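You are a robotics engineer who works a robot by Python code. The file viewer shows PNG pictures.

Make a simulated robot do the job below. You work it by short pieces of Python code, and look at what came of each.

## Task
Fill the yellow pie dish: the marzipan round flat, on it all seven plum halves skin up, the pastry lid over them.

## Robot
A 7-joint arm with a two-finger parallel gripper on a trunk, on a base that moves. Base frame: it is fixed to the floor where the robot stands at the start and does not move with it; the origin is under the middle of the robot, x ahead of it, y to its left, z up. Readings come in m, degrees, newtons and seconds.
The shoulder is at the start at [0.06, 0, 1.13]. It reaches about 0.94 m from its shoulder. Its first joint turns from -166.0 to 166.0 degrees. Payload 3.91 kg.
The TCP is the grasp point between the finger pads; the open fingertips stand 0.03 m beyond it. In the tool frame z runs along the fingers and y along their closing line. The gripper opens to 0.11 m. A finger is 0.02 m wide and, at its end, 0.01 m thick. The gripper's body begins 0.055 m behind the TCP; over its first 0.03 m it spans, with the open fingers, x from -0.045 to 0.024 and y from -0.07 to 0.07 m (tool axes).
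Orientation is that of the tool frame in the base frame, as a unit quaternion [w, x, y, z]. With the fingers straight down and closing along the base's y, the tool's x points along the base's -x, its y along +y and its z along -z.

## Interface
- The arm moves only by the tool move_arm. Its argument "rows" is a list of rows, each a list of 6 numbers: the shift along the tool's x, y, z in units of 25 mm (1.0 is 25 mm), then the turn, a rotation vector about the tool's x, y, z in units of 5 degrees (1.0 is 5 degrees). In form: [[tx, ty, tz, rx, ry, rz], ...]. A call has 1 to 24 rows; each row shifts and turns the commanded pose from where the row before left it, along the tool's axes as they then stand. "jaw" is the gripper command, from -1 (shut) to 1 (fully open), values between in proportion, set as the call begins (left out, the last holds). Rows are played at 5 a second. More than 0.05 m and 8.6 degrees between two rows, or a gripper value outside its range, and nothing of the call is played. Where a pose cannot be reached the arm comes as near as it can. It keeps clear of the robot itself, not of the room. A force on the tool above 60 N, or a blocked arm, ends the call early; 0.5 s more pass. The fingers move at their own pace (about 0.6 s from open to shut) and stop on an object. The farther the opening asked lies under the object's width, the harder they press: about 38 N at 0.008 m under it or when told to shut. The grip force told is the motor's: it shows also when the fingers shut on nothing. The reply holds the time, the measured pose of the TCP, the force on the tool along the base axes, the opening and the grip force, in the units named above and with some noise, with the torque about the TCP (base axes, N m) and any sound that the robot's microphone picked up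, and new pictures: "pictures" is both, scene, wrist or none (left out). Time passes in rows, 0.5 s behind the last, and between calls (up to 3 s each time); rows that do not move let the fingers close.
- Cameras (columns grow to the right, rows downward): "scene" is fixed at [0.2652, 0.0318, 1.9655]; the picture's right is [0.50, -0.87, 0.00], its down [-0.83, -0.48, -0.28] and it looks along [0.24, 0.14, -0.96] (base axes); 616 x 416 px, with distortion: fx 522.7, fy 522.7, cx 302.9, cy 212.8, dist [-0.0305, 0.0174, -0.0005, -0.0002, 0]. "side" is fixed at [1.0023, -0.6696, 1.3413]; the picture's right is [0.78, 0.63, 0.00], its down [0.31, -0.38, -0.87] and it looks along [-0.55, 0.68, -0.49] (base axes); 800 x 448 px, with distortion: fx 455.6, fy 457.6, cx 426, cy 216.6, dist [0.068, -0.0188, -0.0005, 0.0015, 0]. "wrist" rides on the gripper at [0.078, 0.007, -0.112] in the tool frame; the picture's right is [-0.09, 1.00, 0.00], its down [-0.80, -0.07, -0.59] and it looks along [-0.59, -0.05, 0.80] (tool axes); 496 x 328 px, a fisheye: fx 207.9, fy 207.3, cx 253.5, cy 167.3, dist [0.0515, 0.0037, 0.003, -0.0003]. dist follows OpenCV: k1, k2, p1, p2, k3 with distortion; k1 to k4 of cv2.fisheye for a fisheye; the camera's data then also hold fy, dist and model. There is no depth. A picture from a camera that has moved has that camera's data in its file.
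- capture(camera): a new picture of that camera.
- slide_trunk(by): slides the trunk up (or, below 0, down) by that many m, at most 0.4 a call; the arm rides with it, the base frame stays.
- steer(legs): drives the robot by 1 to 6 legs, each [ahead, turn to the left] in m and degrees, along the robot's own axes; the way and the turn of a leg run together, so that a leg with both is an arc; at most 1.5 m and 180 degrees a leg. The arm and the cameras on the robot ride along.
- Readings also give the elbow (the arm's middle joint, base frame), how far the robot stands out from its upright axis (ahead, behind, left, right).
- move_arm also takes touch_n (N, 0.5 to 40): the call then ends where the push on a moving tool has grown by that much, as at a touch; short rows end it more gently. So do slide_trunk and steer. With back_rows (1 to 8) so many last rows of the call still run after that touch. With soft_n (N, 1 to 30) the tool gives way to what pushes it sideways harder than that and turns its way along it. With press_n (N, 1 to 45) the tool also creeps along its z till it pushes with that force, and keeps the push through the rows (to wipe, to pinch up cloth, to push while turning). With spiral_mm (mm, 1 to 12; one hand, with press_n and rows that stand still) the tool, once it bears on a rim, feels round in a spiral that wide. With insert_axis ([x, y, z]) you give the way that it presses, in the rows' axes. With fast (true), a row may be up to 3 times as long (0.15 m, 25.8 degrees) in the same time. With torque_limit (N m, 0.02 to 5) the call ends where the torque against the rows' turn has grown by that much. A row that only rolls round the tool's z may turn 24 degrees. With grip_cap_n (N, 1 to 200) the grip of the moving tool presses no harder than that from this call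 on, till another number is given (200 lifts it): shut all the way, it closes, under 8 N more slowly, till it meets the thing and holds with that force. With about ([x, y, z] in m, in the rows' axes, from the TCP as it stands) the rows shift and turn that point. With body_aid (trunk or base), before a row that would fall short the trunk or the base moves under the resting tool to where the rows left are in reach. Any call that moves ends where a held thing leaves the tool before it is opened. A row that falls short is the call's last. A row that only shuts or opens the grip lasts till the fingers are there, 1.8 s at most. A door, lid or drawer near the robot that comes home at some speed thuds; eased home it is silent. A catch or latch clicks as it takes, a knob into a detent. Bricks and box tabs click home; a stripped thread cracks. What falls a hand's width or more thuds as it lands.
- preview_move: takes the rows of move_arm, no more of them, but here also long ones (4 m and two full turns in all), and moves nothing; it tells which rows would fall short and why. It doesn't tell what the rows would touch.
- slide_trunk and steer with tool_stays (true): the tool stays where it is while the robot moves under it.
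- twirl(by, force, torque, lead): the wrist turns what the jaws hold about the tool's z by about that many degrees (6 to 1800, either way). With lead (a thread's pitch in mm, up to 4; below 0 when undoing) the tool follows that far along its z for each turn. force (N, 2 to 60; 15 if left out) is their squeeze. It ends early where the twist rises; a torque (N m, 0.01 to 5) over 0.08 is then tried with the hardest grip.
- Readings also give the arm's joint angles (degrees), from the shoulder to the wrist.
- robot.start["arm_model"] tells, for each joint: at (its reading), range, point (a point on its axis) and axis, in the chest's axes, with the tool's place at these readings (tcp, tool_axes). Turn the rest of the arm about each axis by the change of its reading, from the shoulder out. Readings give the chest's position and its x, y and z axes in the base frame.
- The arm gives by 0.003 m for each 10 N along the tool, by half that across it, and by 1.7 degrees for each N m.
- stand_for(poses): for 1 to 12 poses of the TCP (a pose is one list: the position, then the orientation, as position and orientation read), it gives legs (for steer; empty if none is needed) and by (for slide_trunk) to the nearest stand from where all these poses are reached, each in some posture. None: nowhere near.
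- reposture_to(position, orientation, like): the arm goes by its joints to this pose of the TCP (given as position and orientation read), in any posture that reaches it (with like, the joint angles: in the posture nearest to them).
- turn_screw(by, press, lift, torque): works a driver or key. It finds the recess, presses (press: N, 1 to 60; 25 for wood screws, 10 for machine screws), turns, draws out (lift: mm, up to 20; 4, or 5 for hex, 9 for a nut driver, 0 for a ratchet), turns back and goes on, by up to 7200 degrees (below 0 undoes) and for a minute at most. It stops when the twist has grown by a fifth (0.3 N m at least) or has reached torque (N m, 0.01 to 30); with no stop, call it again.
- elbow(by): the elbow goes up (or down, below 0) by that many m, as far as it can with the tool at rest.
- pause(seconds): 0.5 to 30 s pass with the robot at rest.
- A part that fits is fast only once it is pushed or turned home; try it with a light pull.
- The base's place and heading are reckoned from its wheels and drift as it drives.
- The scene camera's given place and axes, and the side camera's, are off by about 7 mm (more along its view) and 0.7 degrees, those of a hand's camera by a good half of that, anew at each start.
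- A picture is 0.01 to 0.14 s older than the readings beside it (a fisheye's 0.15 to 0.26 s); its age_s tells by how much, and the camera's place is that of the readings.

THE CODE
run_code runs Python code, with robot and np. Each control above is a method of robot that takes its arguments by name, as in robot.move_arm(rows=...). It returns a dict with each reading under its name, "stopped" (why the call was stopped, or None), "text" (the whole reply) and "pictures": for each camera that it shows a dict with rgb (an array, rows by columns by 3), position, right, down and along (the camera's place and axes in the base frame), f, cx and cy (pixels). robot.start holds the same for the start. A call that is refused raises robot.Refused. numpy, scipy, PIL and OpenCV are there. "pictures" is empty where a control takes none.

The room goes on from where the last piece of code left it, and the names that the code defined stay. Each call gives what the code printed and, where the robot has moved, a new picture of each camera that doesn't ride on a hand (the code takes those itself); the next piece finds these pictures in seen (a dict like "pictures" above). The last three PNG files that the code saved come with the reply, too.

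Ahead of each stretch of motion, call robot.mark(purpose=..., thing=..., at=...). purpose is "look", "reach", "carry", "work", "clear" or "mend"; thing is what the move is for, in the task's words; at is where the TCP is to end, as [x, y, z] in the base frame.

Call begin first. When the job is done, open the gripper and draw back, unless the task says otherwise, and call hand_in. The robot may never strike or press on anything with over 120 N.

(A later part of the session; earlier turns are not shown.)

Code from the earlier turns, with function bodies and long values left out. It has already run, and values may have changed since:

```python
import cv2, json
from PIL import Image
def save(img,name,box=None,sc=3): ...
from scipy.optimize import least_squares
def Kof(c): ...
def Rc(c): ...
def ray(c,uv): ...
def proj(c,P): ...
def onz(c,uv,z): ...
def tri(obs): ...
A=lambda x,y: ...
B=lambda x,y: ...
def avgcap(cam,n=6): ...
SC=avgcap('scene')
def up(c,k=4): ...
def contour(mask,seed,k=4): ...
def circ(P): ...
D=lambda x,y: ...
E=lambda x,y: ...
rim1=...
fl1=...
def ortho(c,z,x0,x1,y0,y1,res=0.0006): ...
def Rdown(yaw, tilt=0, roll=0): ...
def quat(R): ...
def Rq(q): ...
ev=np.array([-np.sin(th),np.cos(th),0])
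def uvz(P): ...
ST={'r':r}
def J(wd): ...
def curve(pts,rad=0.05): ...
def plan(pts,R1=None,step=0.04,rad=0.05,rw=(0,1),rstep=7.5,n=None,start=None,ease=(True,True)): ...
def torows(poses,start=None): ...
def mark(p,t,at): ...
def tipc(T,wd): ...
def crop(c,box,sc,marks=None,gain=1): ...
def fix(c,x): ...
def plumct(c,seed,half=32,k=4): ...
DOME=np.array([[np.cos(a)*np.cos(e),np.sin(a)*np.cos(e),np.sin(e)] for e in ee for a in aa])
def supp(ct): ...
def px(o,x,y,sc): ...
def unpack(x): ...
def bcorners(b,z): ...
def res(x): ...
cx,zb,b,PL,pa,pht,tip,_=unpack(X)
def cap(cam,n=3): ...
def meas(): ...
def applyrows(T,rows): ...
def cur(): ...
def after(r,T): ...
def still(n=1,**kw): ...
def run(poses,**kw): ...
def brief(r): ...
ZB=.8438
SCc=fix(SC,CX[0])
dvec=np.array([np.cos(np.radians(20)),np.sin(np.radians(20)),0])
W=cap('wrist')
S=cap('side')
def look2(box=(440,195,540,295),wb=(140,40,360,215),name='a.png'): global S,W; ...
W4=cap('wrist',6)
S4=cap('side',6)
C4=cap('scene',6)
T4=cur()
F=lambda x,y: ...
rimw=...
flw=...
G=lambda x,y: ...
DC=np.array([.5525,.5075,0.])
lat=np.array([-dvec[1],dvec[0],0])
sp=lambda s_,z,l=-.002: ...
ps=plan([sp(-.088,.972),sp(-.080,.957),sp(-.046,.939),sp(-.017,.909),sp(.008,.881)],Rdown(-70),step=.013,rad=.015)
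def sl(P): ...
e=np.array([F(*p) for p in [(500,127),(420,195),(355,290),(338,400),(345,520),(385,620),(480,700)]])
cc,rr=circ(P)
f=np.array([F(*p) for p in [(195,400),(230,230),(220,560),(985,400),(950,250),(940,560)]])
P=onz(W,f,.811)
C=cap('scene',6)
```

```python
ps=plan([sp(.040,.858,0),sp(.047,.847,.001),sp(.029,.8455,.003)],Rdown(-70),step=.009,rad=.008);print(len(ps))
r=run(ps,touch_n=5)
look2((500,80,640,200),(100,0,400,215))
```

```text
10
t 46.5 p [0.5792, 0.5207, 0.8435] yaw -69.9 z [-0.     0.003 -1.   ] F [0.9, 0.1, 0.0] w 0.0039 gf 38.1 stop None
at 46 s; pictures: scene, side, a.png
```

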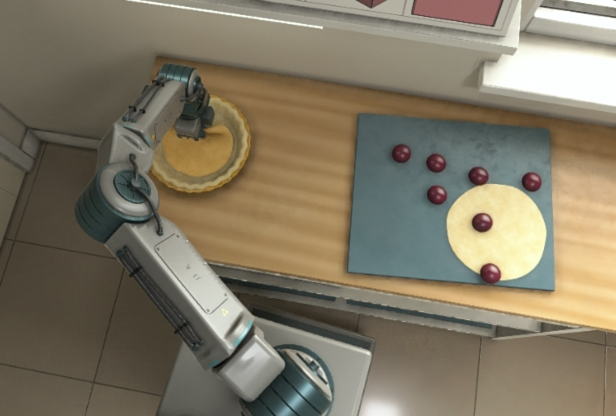

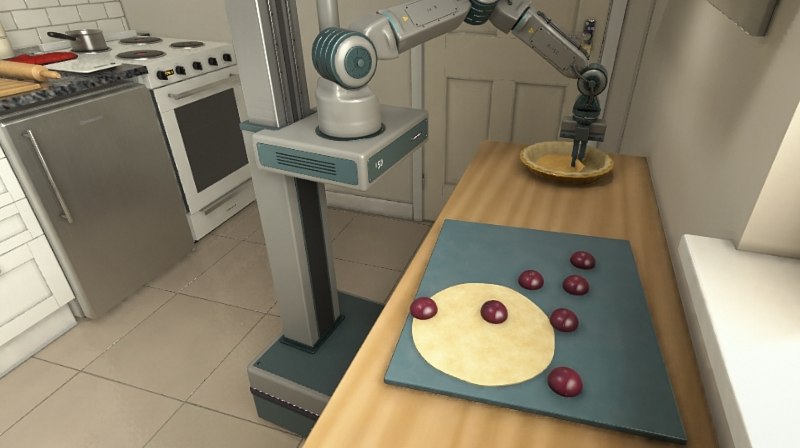

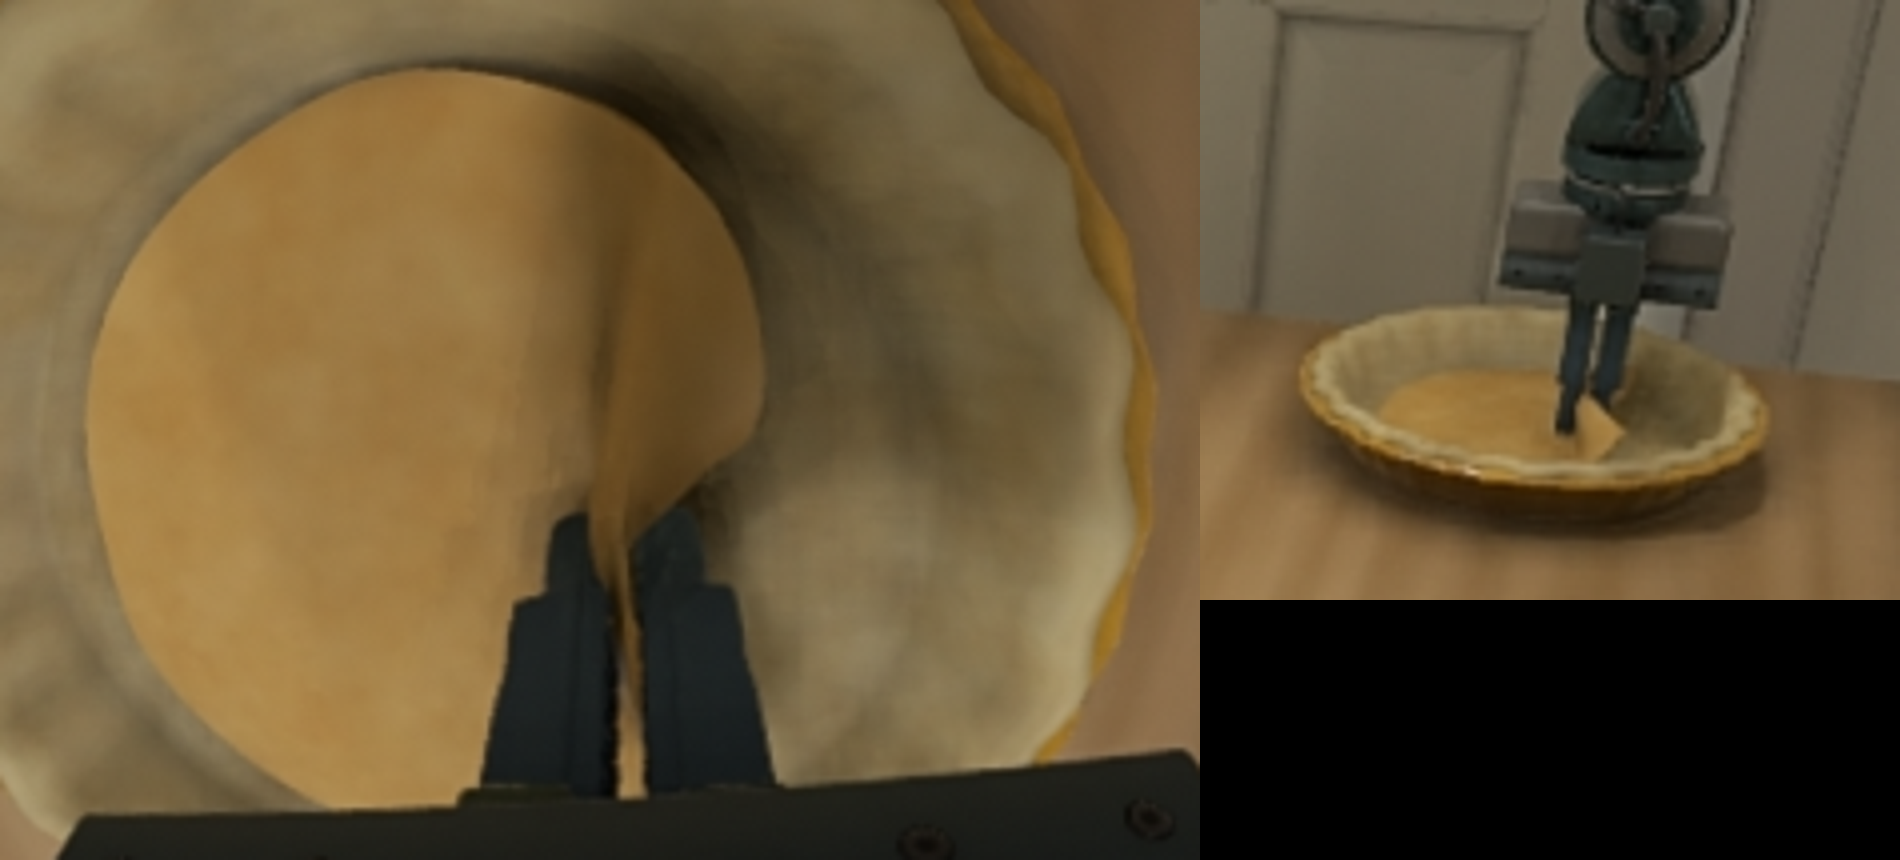

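```python
e=np.array([F(*p) for p in [(430,68),(330,88),(250,137),(170,210),(115,295),(87,400),(97,510),(125,615),(185,712),(280,785)]])
P=onz(W,e,.812);print(sl(P));cc,rr=circ(P);print(sl(np.r_[cc,0]),rr,np.linalg.norm(sl(P)[:,:2],axis=1))
```

```text
[[ 0.0089  0.0902  0.812 ]
 [-0.0072  0.0901  0.812 ]
 [-0.0219  0.0852  0.812 ]
 [-0.0391  0.0767  0.812 ]
 [-0.0542  0.0647  0.812 ]
 [-0.0674  0.0467  0.812 ]
 [-0.0747  0.0239  0.812 ]
 [-0.0788 -0.0015  0.812 ]
 [-0.0747 -0.0293  0.812 ]
 [-0.0581 -0.0537  0.812 ]]
[[0.0093 0.0026 0.    ]] 0.08832874387193586 [0.0906 0.0903 0.088  0.086  0.0844 0.082  0.0784 0.0788 0.0803 0.0791]
at 46 s; pictures: none, as the robot has not moved
```

```python
p,R=cur()
mark('clear','marzipan round',sp(.03,.92,-.02))
r=run([(sp(.032,.847,.003),R),(sp(.037,.849,.003),R),(sp(.039,.852,.003),R)]+plan([sp(.039,.89,.003),sp(.03,.92,-.02)],R,start=(sp(.039,.852,.003),R),step=.025,rad=.02,ease=(False,True)),jaw=J(.060))
look2((500,80,640,200),(100,0,400,215))
```

```text
t 48.3 p [0.5868, 0.4999, 0.9196] yaw -69.8 z [-0.     0.003 -1.   ] F [0.3, -0.3, 0.5] w 0.0603 gf 0.1 stop None
at 48 s; pictures: scene, side, a.png
```

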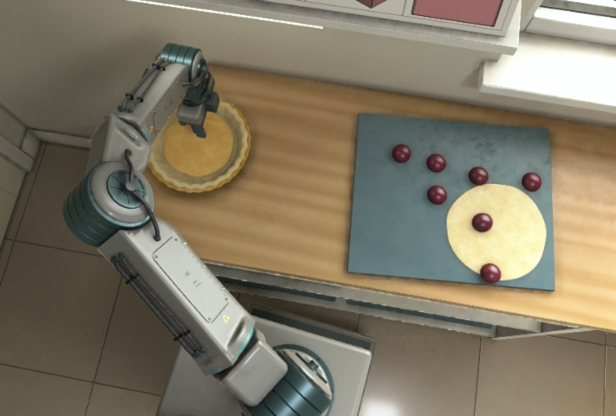

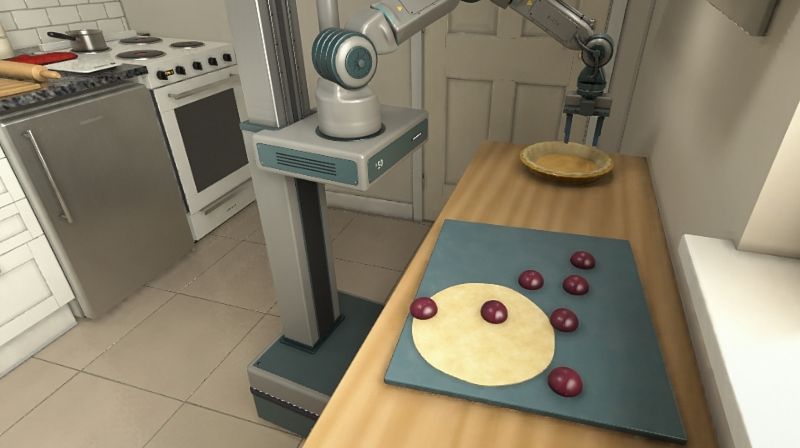

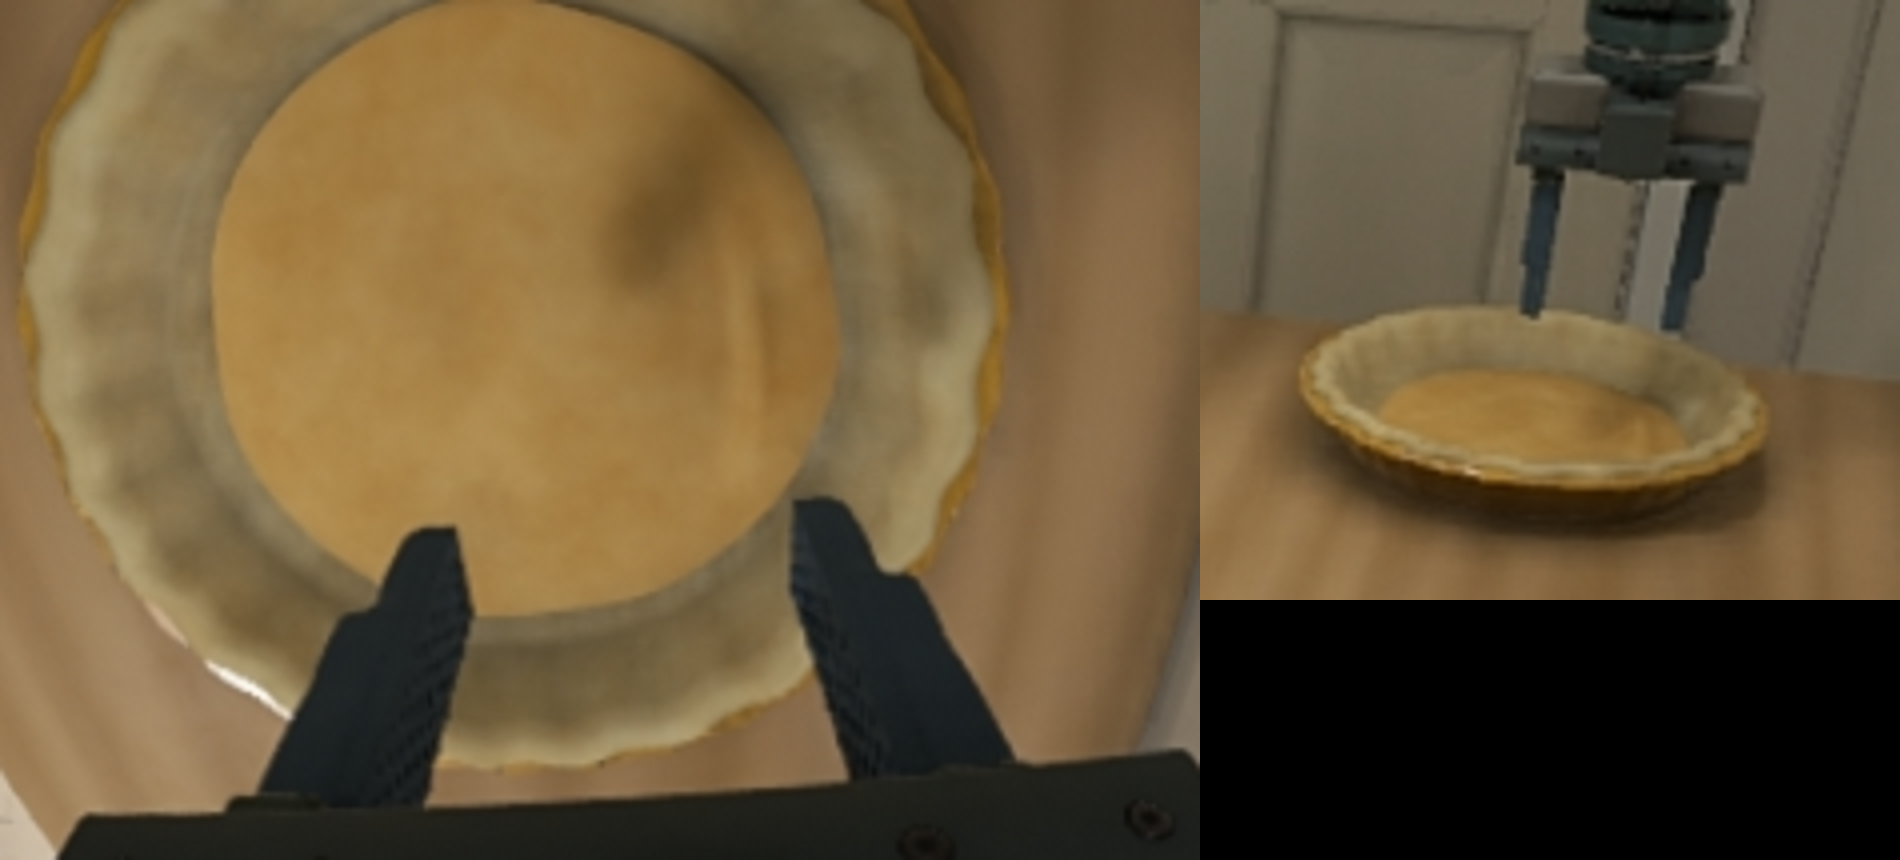

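```python
W=cap('wrist',8);S=cap('side',10);C=cap('scene',8)
e=np.array([F(*p) for p in [(490,0),(370,35),(270,130),(222,215),(212,300),(225,400),(265,490),(345,570),(520,616),(640,597),(720,555),(790,480),(830,400),(838,320),(822,220),(780,130),(700,60),(600,14)]])
P=onz(W,e,.812);print(sl(P).round(4)[:,:2].T);cc,rr=circ(P);print(sl(np.r_[cc,0]),rr)
print(sl(onz(W,np.array([F(740,330),F(745,420),F(720,210),F(650,220)]),.816)))
Image.fromarray(crop(S,(525,140,615,185),16,None,1.5)).save('a.png')
Image.fromarray(np.hstack([crop(W,(230,0,330,150),6,None,1.5),crop(C,(160,95,250,185),10,None,1.4)])).save('b.png')
```

```text
[[ 0.009  -0.02   -0.0488 -0.0664 -0.0751 -0.0794 -0.0753 -0.0576 -0.0065
   0.0306  0.055   0.0753  0.0861  0.0877  0.0835  0.0736  0.0555  0.0335]
 [ 0.0889  0.0855  0.0678  0.0495  0.0281 -0.0002 -0.0291 -0.0584 -0.0801
  -0.0765 -0.0639 -0.0412 -0.0181  0.004   0.03    0.0525  0.07    0.0825]]
[[0.0039 0.0033 0.    ]] 0.08452828009622952
[[ 0.0616  0.0033  0.816 ]
 [ 0.0623 -0.0212  0.816 ]
 [ 0.0578  0.0337  0.816 ]
 [ 0.041   0.0323  0.816 ]]
at 48 s; pictures: a.png, b.png
```

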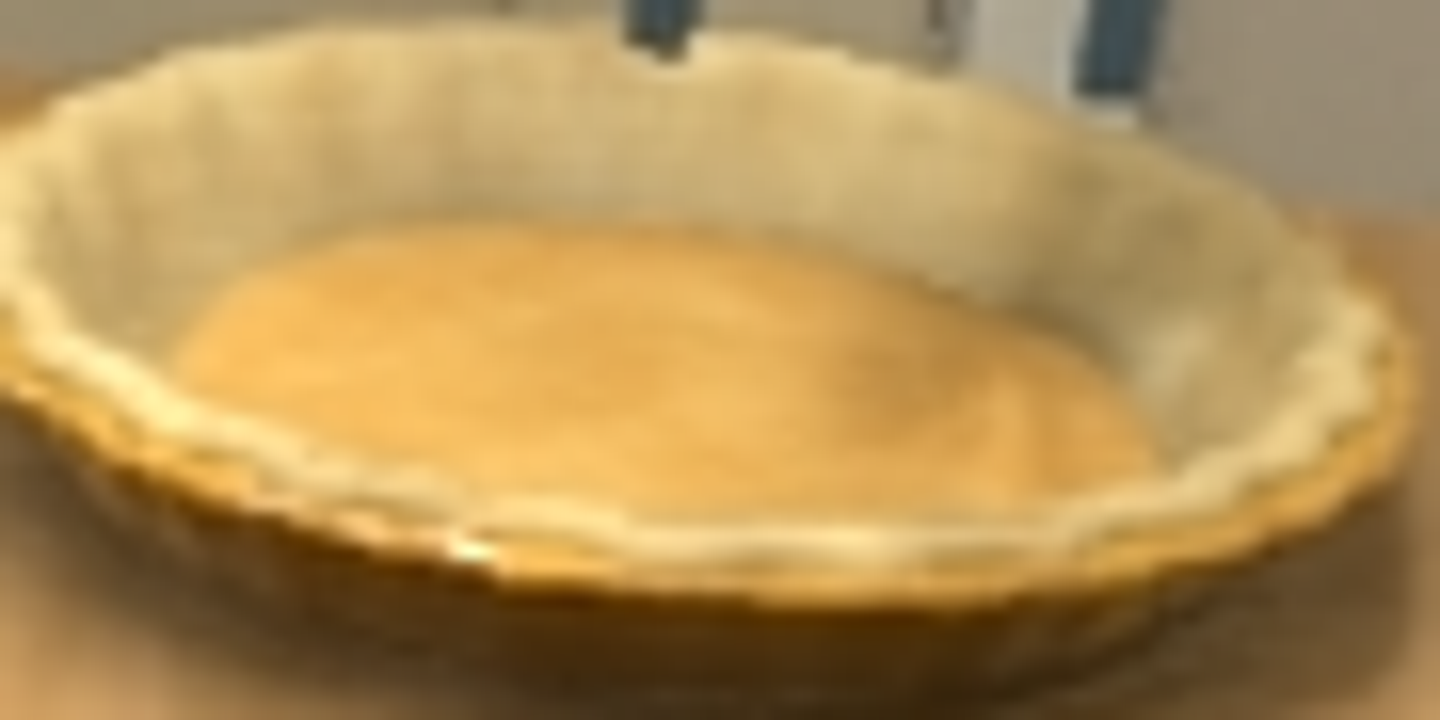

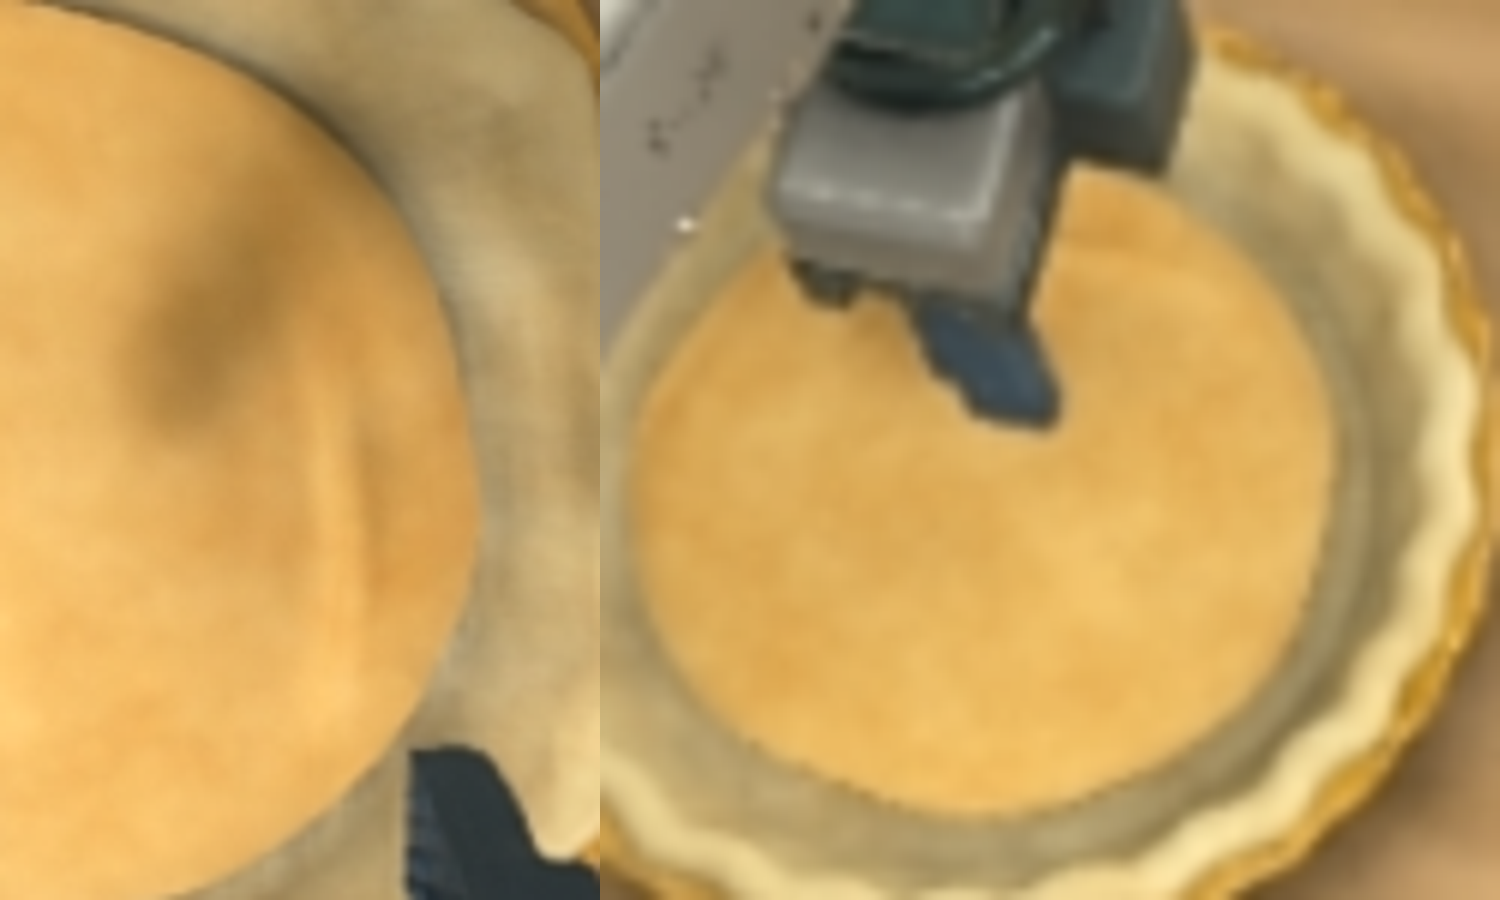

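```python
PC=DC+dvec*.002+lat*.002
ring=lambda a,rr:PC+rr*np.array([np.cos(np.radians(a)),np.sin(np.radians(a)),0])
SLOT=[(ring(20,.052),-70),(ring(74,.055),-16),(ring(146,.055),56),(ring(326,.055),56),(ring(254,.055),-16),(ring(200,.052),-70),(PC.copy(),20)]
PLN=[PL[0],PL[1],np.array([.7345,-.029]),PL[2],PL[3],PL[5],PL[6]];ONLID=[0,0,0,0,0,1,1]
for i in range(7):
    print(i,SLOT[i][0][:2],[round(float(np.linalg.norm(SLOT[i][0]-SLOT[j][0])),4) for j in range(7) if j!=i and np.linalg.norm(SLOT[i][0]-SLOT[j][0])<.07])
def fitplum(c,xy,z,show=None,h=.0232):
    sd=proj(c,np.r_[xy,z+.008]);ct=plumct(c,sd,half=48);sp_=supp(ct)
    f=lambda x:supp(proj(c,DOME*[x[2],x[2],h]+[x[0],x[1],z]))-sp_
    o=least_squares(f,np.r_[xy,.0225],x_scale=.01,loss='soft_l1')
    if show is not None: show.append(crop(c,(int(sd[0])-70,int(sd[1])-50,int(sd[0])+70,int(sd[1])+50),5,np.vstack([proj(c,DOME[:40]*o.x[2]+[o.x[0],o.x[1],z])]),1.3))
    return o.x[:2],o.x[2],float(np.sqrt(np.mean(o.fun**2)))
def tohover(i,first=None,jaw=None):
    xy=PLN[i];R=Rdown(SLOT[i][1]);g=np.r_[xy,ZB+.002+.002*ONLID[i]]
    mark('reach','plum half',g)
    p=cur()[0];pts=([p+[0,0,.905-p[2]]] if p[2]<.89 else [])+[np.r_[xy,.915],np.r_[xy,.885]]
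    ps=plan(pts,R,step=.047,rad=.045,rw=(.12,.9),rstep=8)
    kw={} if jaw is None else dict(jaw=jaw)
    r=run(ps,**kw);sh=[]
    W=cap('wrist');xy2,a,e=fitplum(W,xy,zb+.002*ONLID[i],sh);print('plum',xy2,'off',xy2-xy,'r',round(a,4),'rms',round(e,2))
    Image.fromarray(sh[0]).save('a.png');return xy2,a,e
xy,a,e=tohover(0)
```

```text
0 [0.6026 0.5278] [0.0487, 0.0487, 0.052]
1 [0.5689 0.5629] [0.0487, 0.0647, 0.055]
2 [0.5081 0.5408] [0.0647, 0.0487, 0.055]
3 [0.5993 0.4793] [0.0487, 0.0647, 0.055]
4 [0.5385 0.4572] [0.0647, 0.0487, 0.055]
5 [0.5048 0.4923] [0.0487, 0.0487, 0.052]
6 [0.5537 0.5101] [0.052, 0.055, 0.055, 0.055, 0.055, 0.052]
t 51.1 p [0.7808, 0.0911, 0.8835] yaw -69.8 z [-0.     0.003 -1.   ] F [-0.1, 0.1, 0.0] w 0.0603 gf 0.0 stop None
plum [0.7516 0.1216] off [-0.0295  0.0309] r 0.0173 rms 5.9
at 51 s; pictures: scene, side, a.png
```

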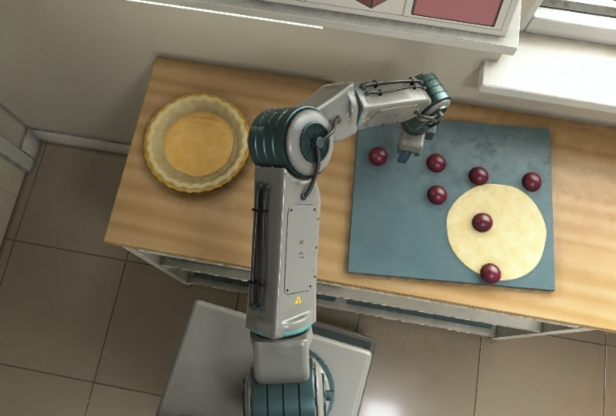

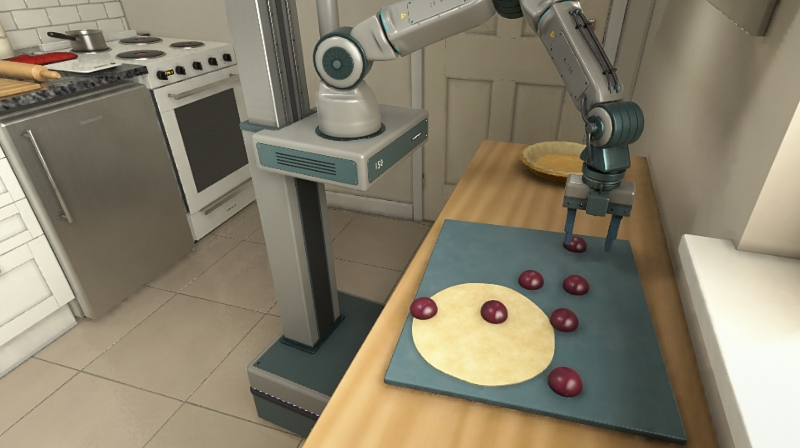

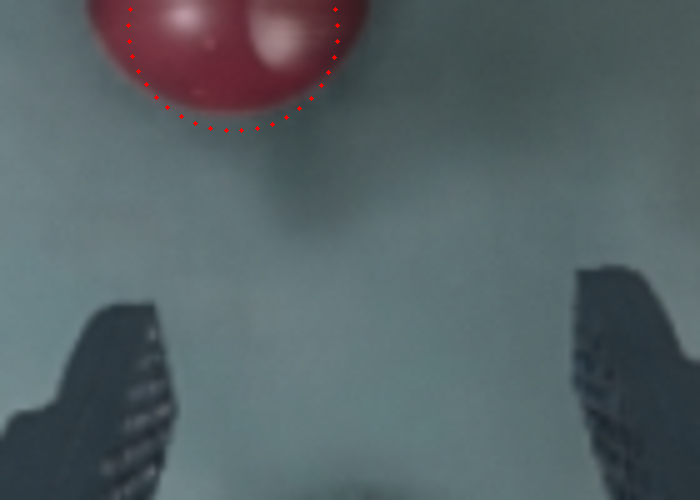

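```python
C=cap('scene',6);S=cap('side',6);W=cap('wrist',4)
def fitplum(c,xy,z,show=None,h=.0232,half=48):
    sd=proj(c,np.r_[xy,z+.008]);ct=plumct(c,sd,half=half);sp_=supp(ct)
    f=lambda x:supp(proj(c,DOME*[x[2],x[2],h]+[x[0],x[1],z]))-sp_
    o=least_squares(f,np.r_[xy,.0225],x_scale=.01,loss='soft_l1')
    if show is not None: show.append(crop(c,(int(sd[0])-70,int(sd[1])-50,int(sd[0])+70,int(sd[1])+50),5,np.vstack([proj(c,DOME[:40]*o.x[2]+[o.x[0],o.x[1],z])]),1.3))
    return o.x[:2],o.x[2],float(np.sqrt(np.mean(o.fun**2)))
g=onz(C,(378,156),zb+.01)[:2];print(g,fitplum(C,g,zb,half=16),fitplum(W,g,zb))
for i in range(1,7): print(i,PLN[i],fitplum(C,PLN[i],zb+.002*ONLID[i],half=16),fitplum(S,PLN[i],zb+.002*ONLID[i],half=24)[0])
save(W['rgb'],'a.png',None,2.5)
d=np.abs(C['rgb']-SC['rgb']).max(2);save(np.clip(d*3,0,255),'b.png',None,2)
```

```text
[0.7428 0.1323] (array([0.7466, 0.1341]), np.float64(0.022849548292817327), 0.19706721142085445) (array([0.749 , 0.1295]), np.float64(0.02277448130550201), 0.4891454130776786)
1 [0.8017 0.0102] (array([0.8024, 0.0096]), np.float64(0.02276332082528996), 0.18597392924858933) [0.8013 0.011 ]
2 [ 0.7345 -0.029 ] (array([ 0.7344, -0.0282]), np.float64(0.022651110698521815), 0.22783922815762603) [ 0.7333 -0.0272]
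3 [ 0.8237 -0.0879] (array([ 0.825 , -0.0895]), np.float64(0.022448762465582493), 0.2329336137209641) [ 0.8231 -0.0865]
4 [ 0.8757 -0.1998] (array([ 0.8767, -0.2009]), np.float64(0.02250554195902717), 0.30731173999564443) [ 0.8755 -0.1991]
5 [ 0.7284 -0.1453] (array([ 0.7286, -0.1454]), np.float64(0.02098763039968769), 0.1884685336786859) [ 0.728  -0.1445]
6 [ 0.6325 -0.2125] (array([ 0.6314, -0.2131]), np.float64(0.022539388577120817), 0.3892117919916134) [ 0.6314 -0.2119]
at 51 s; pictures: a.png, b.png
```

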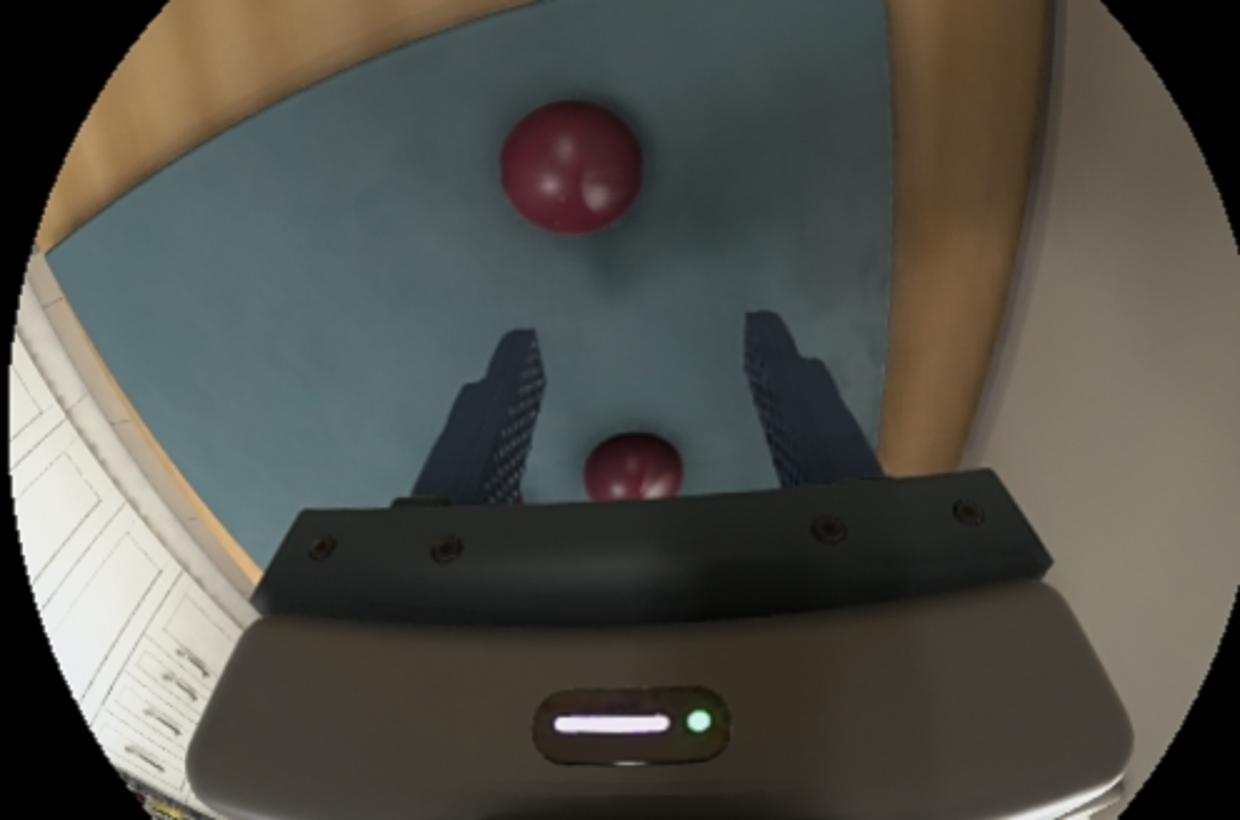

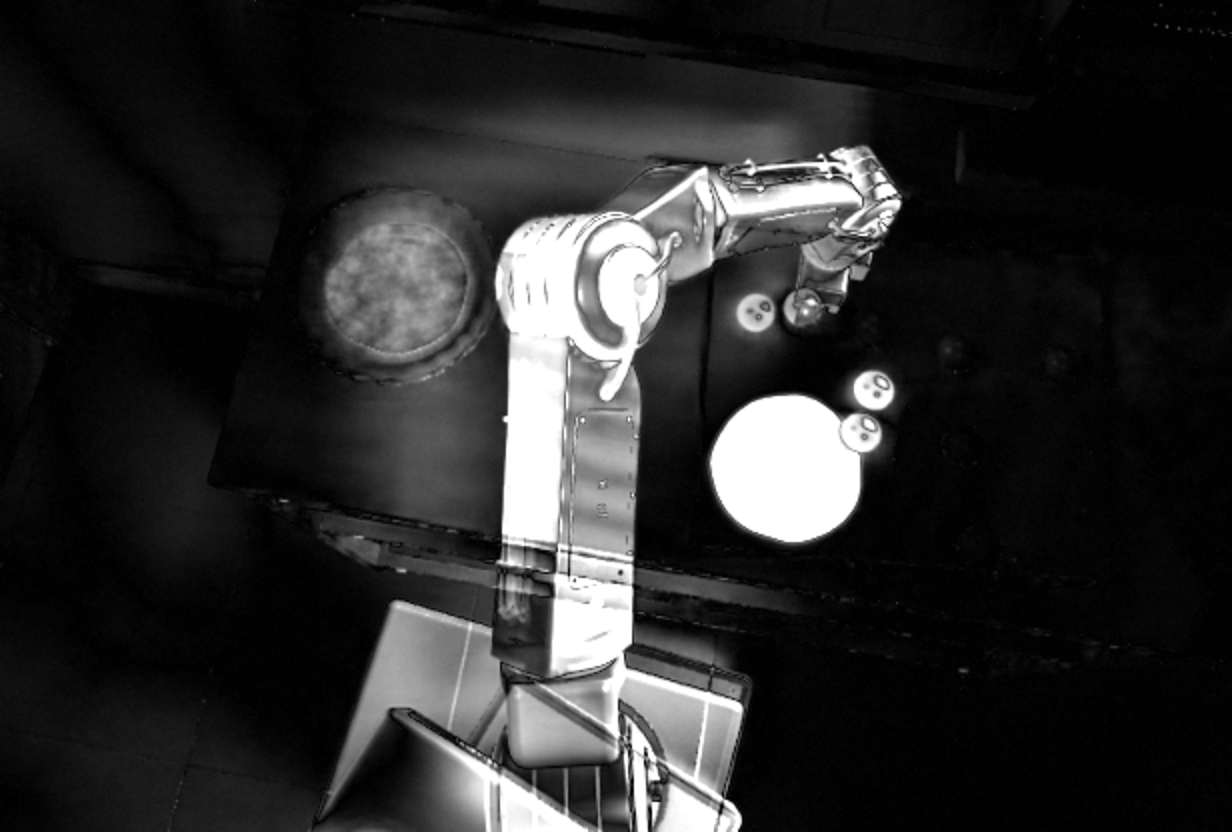

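```python
def grasp(i,xy,over=False):
    R=Rdown(SLOT[i][1]);g=np.r_[xy,ZB+.002+.002*ONLID[i]]
    mark('reach','plum half',g)
    r=run(plan([np.r_[xy,.882],g] if over else [g],R,step=.025,rad=.02),jaw=J(.060))
    dz=r['position'][2]-g[2]
    r=still(1,jaw=-1,grip_cap_n=9)
    if r['gripper_force']<3: r=still(1,jaw=-1)
    W=cap('wrist');T=meas();sh=[]
    xy2,a,e=fitplum(W,xy,zb+.002*ONLID[i],sh)
    off=T[1].T@(np.r_[xy2,T[0][2]]-T[0]);print('in hand',off[:2],'r',round(a,4),'rms',round(e,2),'tip over base',round(T[0][2]-ZB-.002*ONLID[i],4))
    Image.fromarray(sh[0]).save('a.png');return off
off=grasp(0,np.array([.748,.1312]),True)
```

```text
t 52.7 p [0.7472, 0.1309, 0.8444] yaw -69.9 z [-0.002  0.001 -1.   ] F [0.2, -0.3, 0.3] w 0.0603 gf 0.0 stop None
t 54.3 p [0.7474, 0.1313, 0.8449] yaw -69.8 z [ 0.  0. -1.] F [-0.1, -0.2, 1.3] w 0.0454 gf 7.2 stop None
    ['mean force: [-0.05, -0.12, 0.17]']
in hand [0.0075 0.0019] r 0.0222 rms 0.34 tip over base 0.0011
at 54 s; pictures: scene, side, a.png
```

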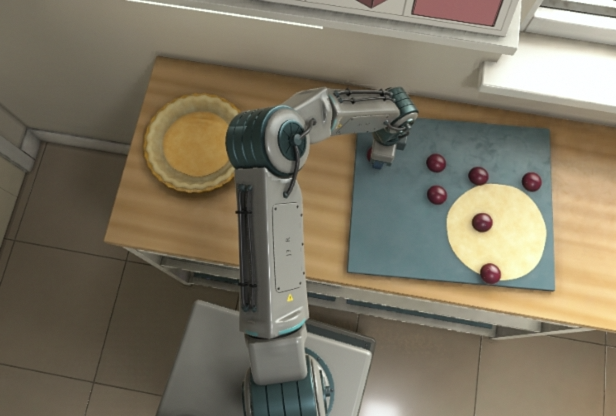

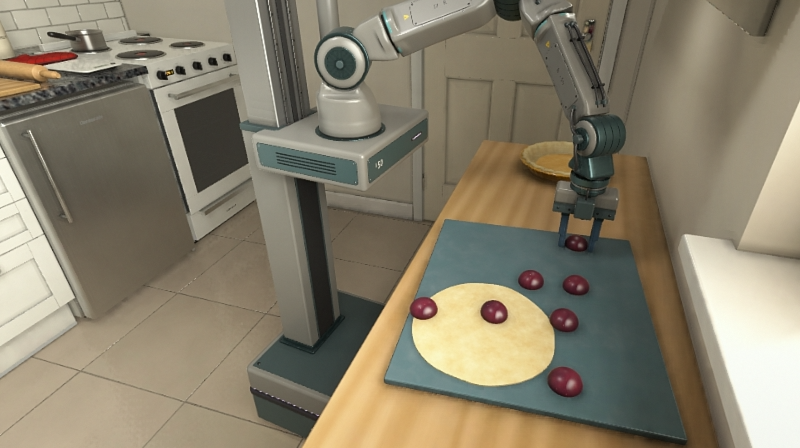

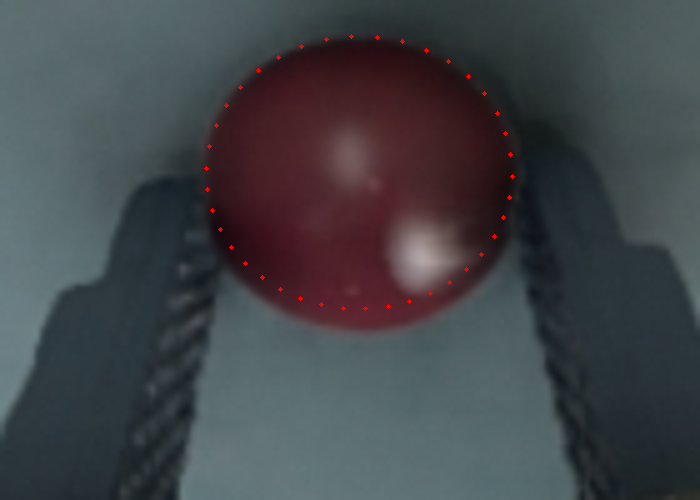

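```python
ZD=[.8425]
def place(i,off,tipover=.0015,touch=True):
    c,yw=SLOT[i];R=Rdown(yw);g=c-R@np.array([off[0],0,0]);g[2]=ZD[0]-.0015+tipover
    mark('carry','plum half',g)
    p=cur()[0]
    end=g+[0,0,.008] if touch else g
    ps=plan([np.r_[p[:2],.915],np.r_[g[:2],.915],end],R,step=.047,rad=.045,rw=(.15,.85))
    # ease the last centimetres
    a=ps[-2][0]
    if np.linalg.norm(a-end)>.012: ps.insert(-1,(end+(a-end)*.3,R))
    r=run(ps)
    if r['stopped'] or r['grip_width']<.035: return r
    if touch: r=run(plan([g-[0,0,.005]],R,n=4,ease=(False,False)),touch_n=2.5)
    return r
r=place(0,off)
look2((500,80,640,200),(100,0,400,215))
```

```text
t 57.6 p [0.6043, 0.5212, 0.8491] yaw -69.9 z [ 0.  0. -1.] F [0.0, 0.2, -1.1] w 0.0454 gf 7.8 stop None
t 58.9 p [0.6051, 0.5219, 0.8437] yaw -69.9 z [ 0.001  0.002 -1.   ] F [0.1, 0.6, 0.0] w 0.0454 gf 8.6 stop stopped in row 4: the force on the tool changed by as much as was asked; the commanded pose now lies on the row's line, as far along as the tool got
at 59 s; pictures: scene, side, a.png
```

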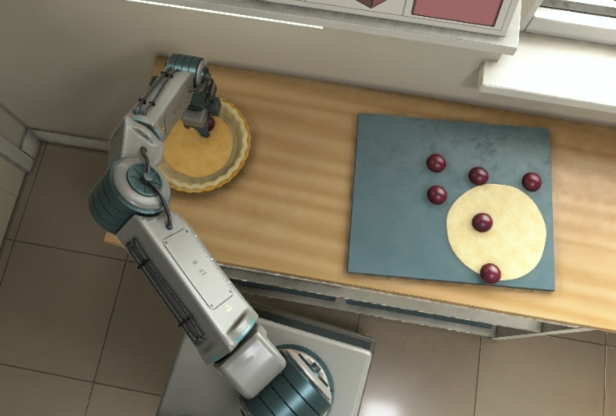

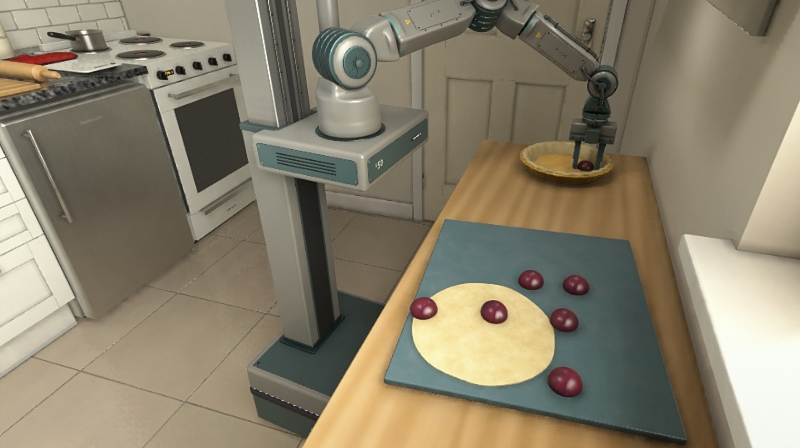

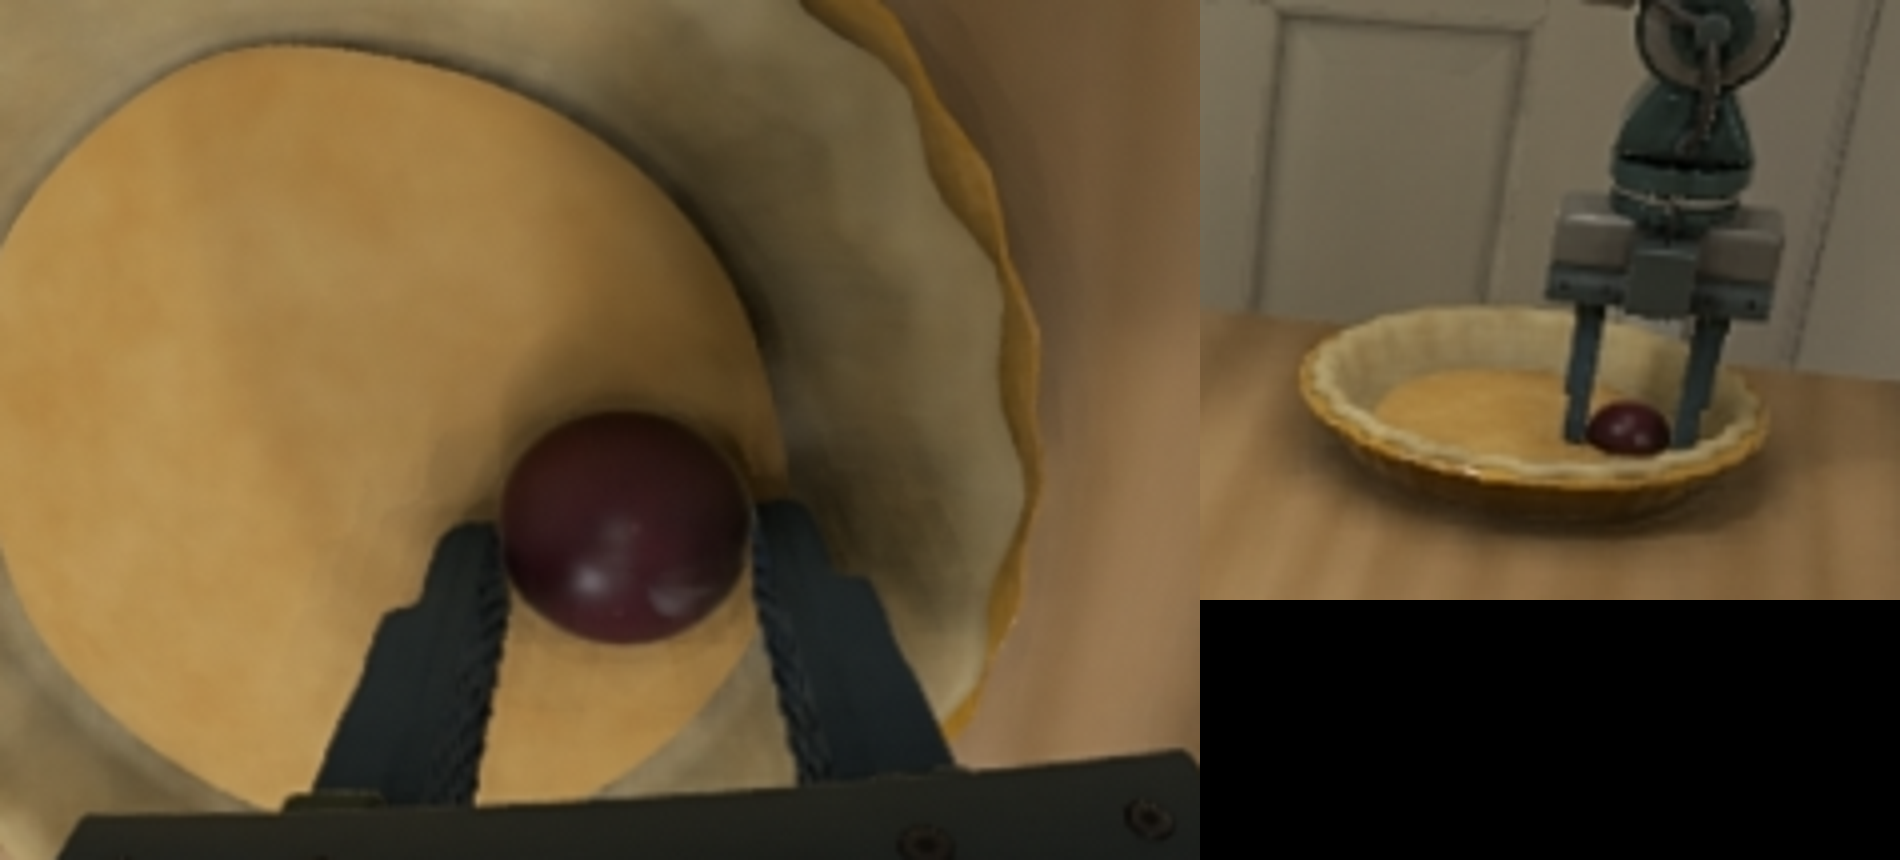

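```python
ZD[0]=.8437
def release():
    p,R=cur();mark('clear','plum half',p);w0=ST['r']['grip_width']
    return still(1,jaw=J(w0+.006))
def scan():
    C=cap('scene',4);out=[]
    for i in range(7):
        try: xy,a,e=fitplum(C,PLN[i],zb+.002*ONLID[i],half=16);out.append((i,np.round(xy-PLN[i],4).tolist(),round(e,1)))
        except Exception as ex: out.append((i,None))
    print(out)
scan()
release()
xy,a,e=tohover(1)
```

```text
[(0, None), (1, [0.0007, -0.0005], 0.2), (2, [-0.0002, 0.0008], 0.2), (3, [0.0011, -0.0013], 0.2), (4, [0.0009, -0.0009], 0.3), (5, [0.0003, -0.0001], 0.2), (6, [-0.001, -0.0005], 0.4)]
t 59.5 p [0.604, 0.521, 0.843] yaw -69.9 z [ 0.001  0.002 -1.   ] F [-1.2, -1.4, 1.3] w 0.0511 gf 0.1 stop None
    ['mean force: [-0.66, -0.78, 1.36]']
t 62.9 p [0.801, 0.0109, 0.8839] yaw -15.9 z [-0.004  0.001 -1.   ] F [-0.7, -0.3, -0.2] w 0.0515 gf 0.1 stop None
plum [0.8026 0.0101] off [ 0.0009 -0.0001] r 0.0226 rms 0.6
at 63 s; pictures: scene, side, a.png
```

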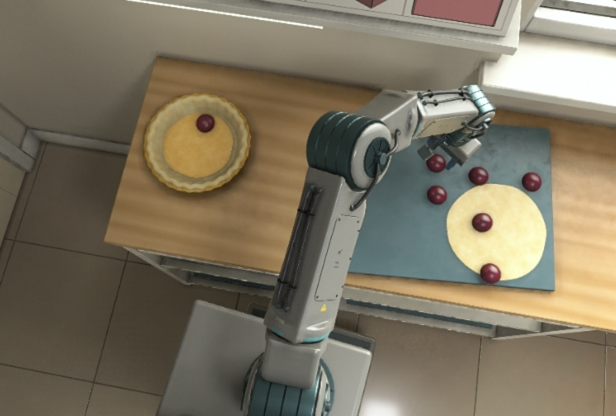

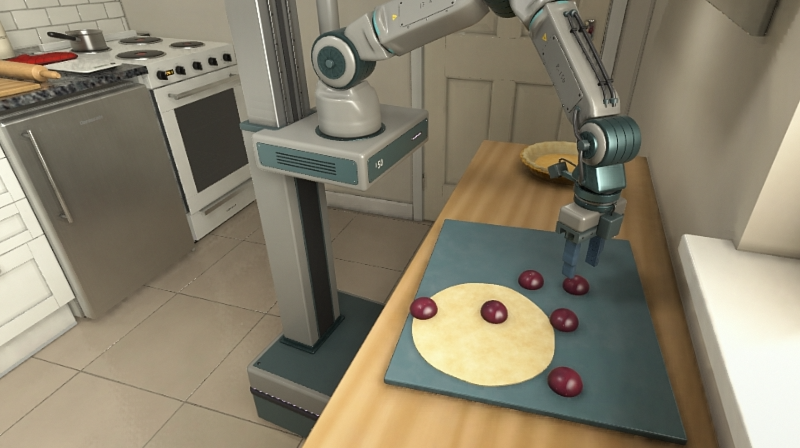

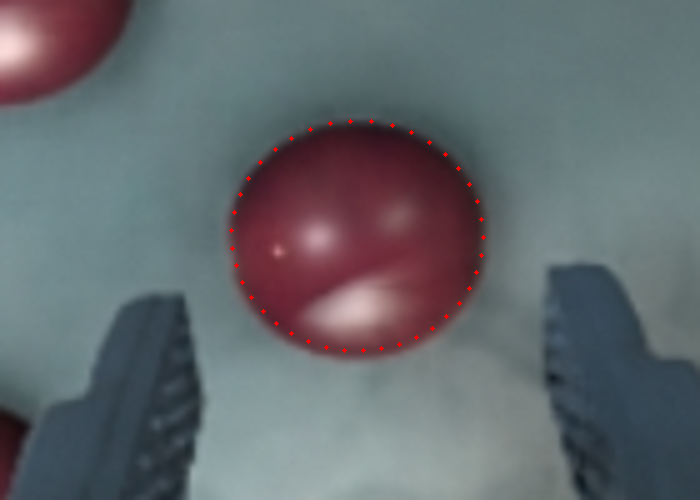

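```python
ZM=.8138
def dishcheck(n,C=None):
    C=cap('scene',4) if C is None else C
    g=lambda c:cv2.GaussianBlur((c['rgb'][...,0]-c['rgb'][...,2]).astype(np.float32)/(c['rgb'].sum(2).astype(np.float32)+1),(0,0),.8)
    a=g(SC)[88:200,138:258];b=g(C)[82:206,132:264]
    m=np.zeros(a.shape,np.uint8);cv2.ellipse(m,(59,55),(56,52),0,0,360,1,-1);cv2.ellipse(m,(61,56),(44,41),0,0,360,0,-1)
    sc=np.array([[np.corrcoef(a[m>0],b[j:j+112,i:i+120][m>0])[0,1] for i in range(13)] for j in range(13)])
    j,i=np.unravel_index(sc.argmax(),sc.shape);print('dish shift px',i-6,j-6,round(sc.max(),2))
    for k in range(n):
        uv=proj(C,np.r_[SLOT[k][0][:2],ZM+.008]);u0,v0=int(uv[0])-12,int(uv[1])-12
        sub=C['rgb'][v0:v0+25,u0:u0+25];yy,xx=np.mgrid[v0:v0+25,u0:u0+25]
        mk=((sub[...,1]-sub[...,2])<12)&(np.hypot(xx-uv[0],yy-uv[1])<11)
        if mk.sum()>30: print(' slot',k,np.round(onz(C,(xx[mk].mean(),yy[mk].mean()),ZM+.007)[:2]-SLOT[k][0][:2],4),mk.sum())
    return C
C=dishcheck(1)
off=grasp(1,xy)
if .038<ST['r']['grip_width']<.049 and abs(off[0])<.009:
    r=place(1,off,tipover=ST['r']['position'][2]-ZB+.0005,touch=False)
look2((500,80,640,200),(100,0,400,215))
```

```text
dish shift px 0 0 0.98
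 slot 0 [ 0.003  -0.0016] 214
t 63.8 p [0.8036, 0.0097, 0.8455] yaw -15.9 z [-0.004  0.001 -1.   ] F [-0.1, 0.1, -1.0] w 0.0603 gf 0.0 stop None
t 65.2 p [0.8035, 0.0099, 0.8456] yaw -15.9 z [-0.004  0.001 -1.   ] F [-0.5, -0.5, 0.4] w 0.0458 gf 7.6 stop None
    ['mean force: [0.04, -0.15, -0.01]']
in hand [0.0017 0.001 ] r 0.0224 rms 0.47 tip over base 0.0018
t 69.3 p [0.5691, 0.563, 0.8431] yaw -15.9 z [-0.002  0.    -1.   ] F [-0.4, 0.2, 0.3] w 0.0458 gf 7.8 stop None
at 69 s; pictures: scene, side, a.png
```

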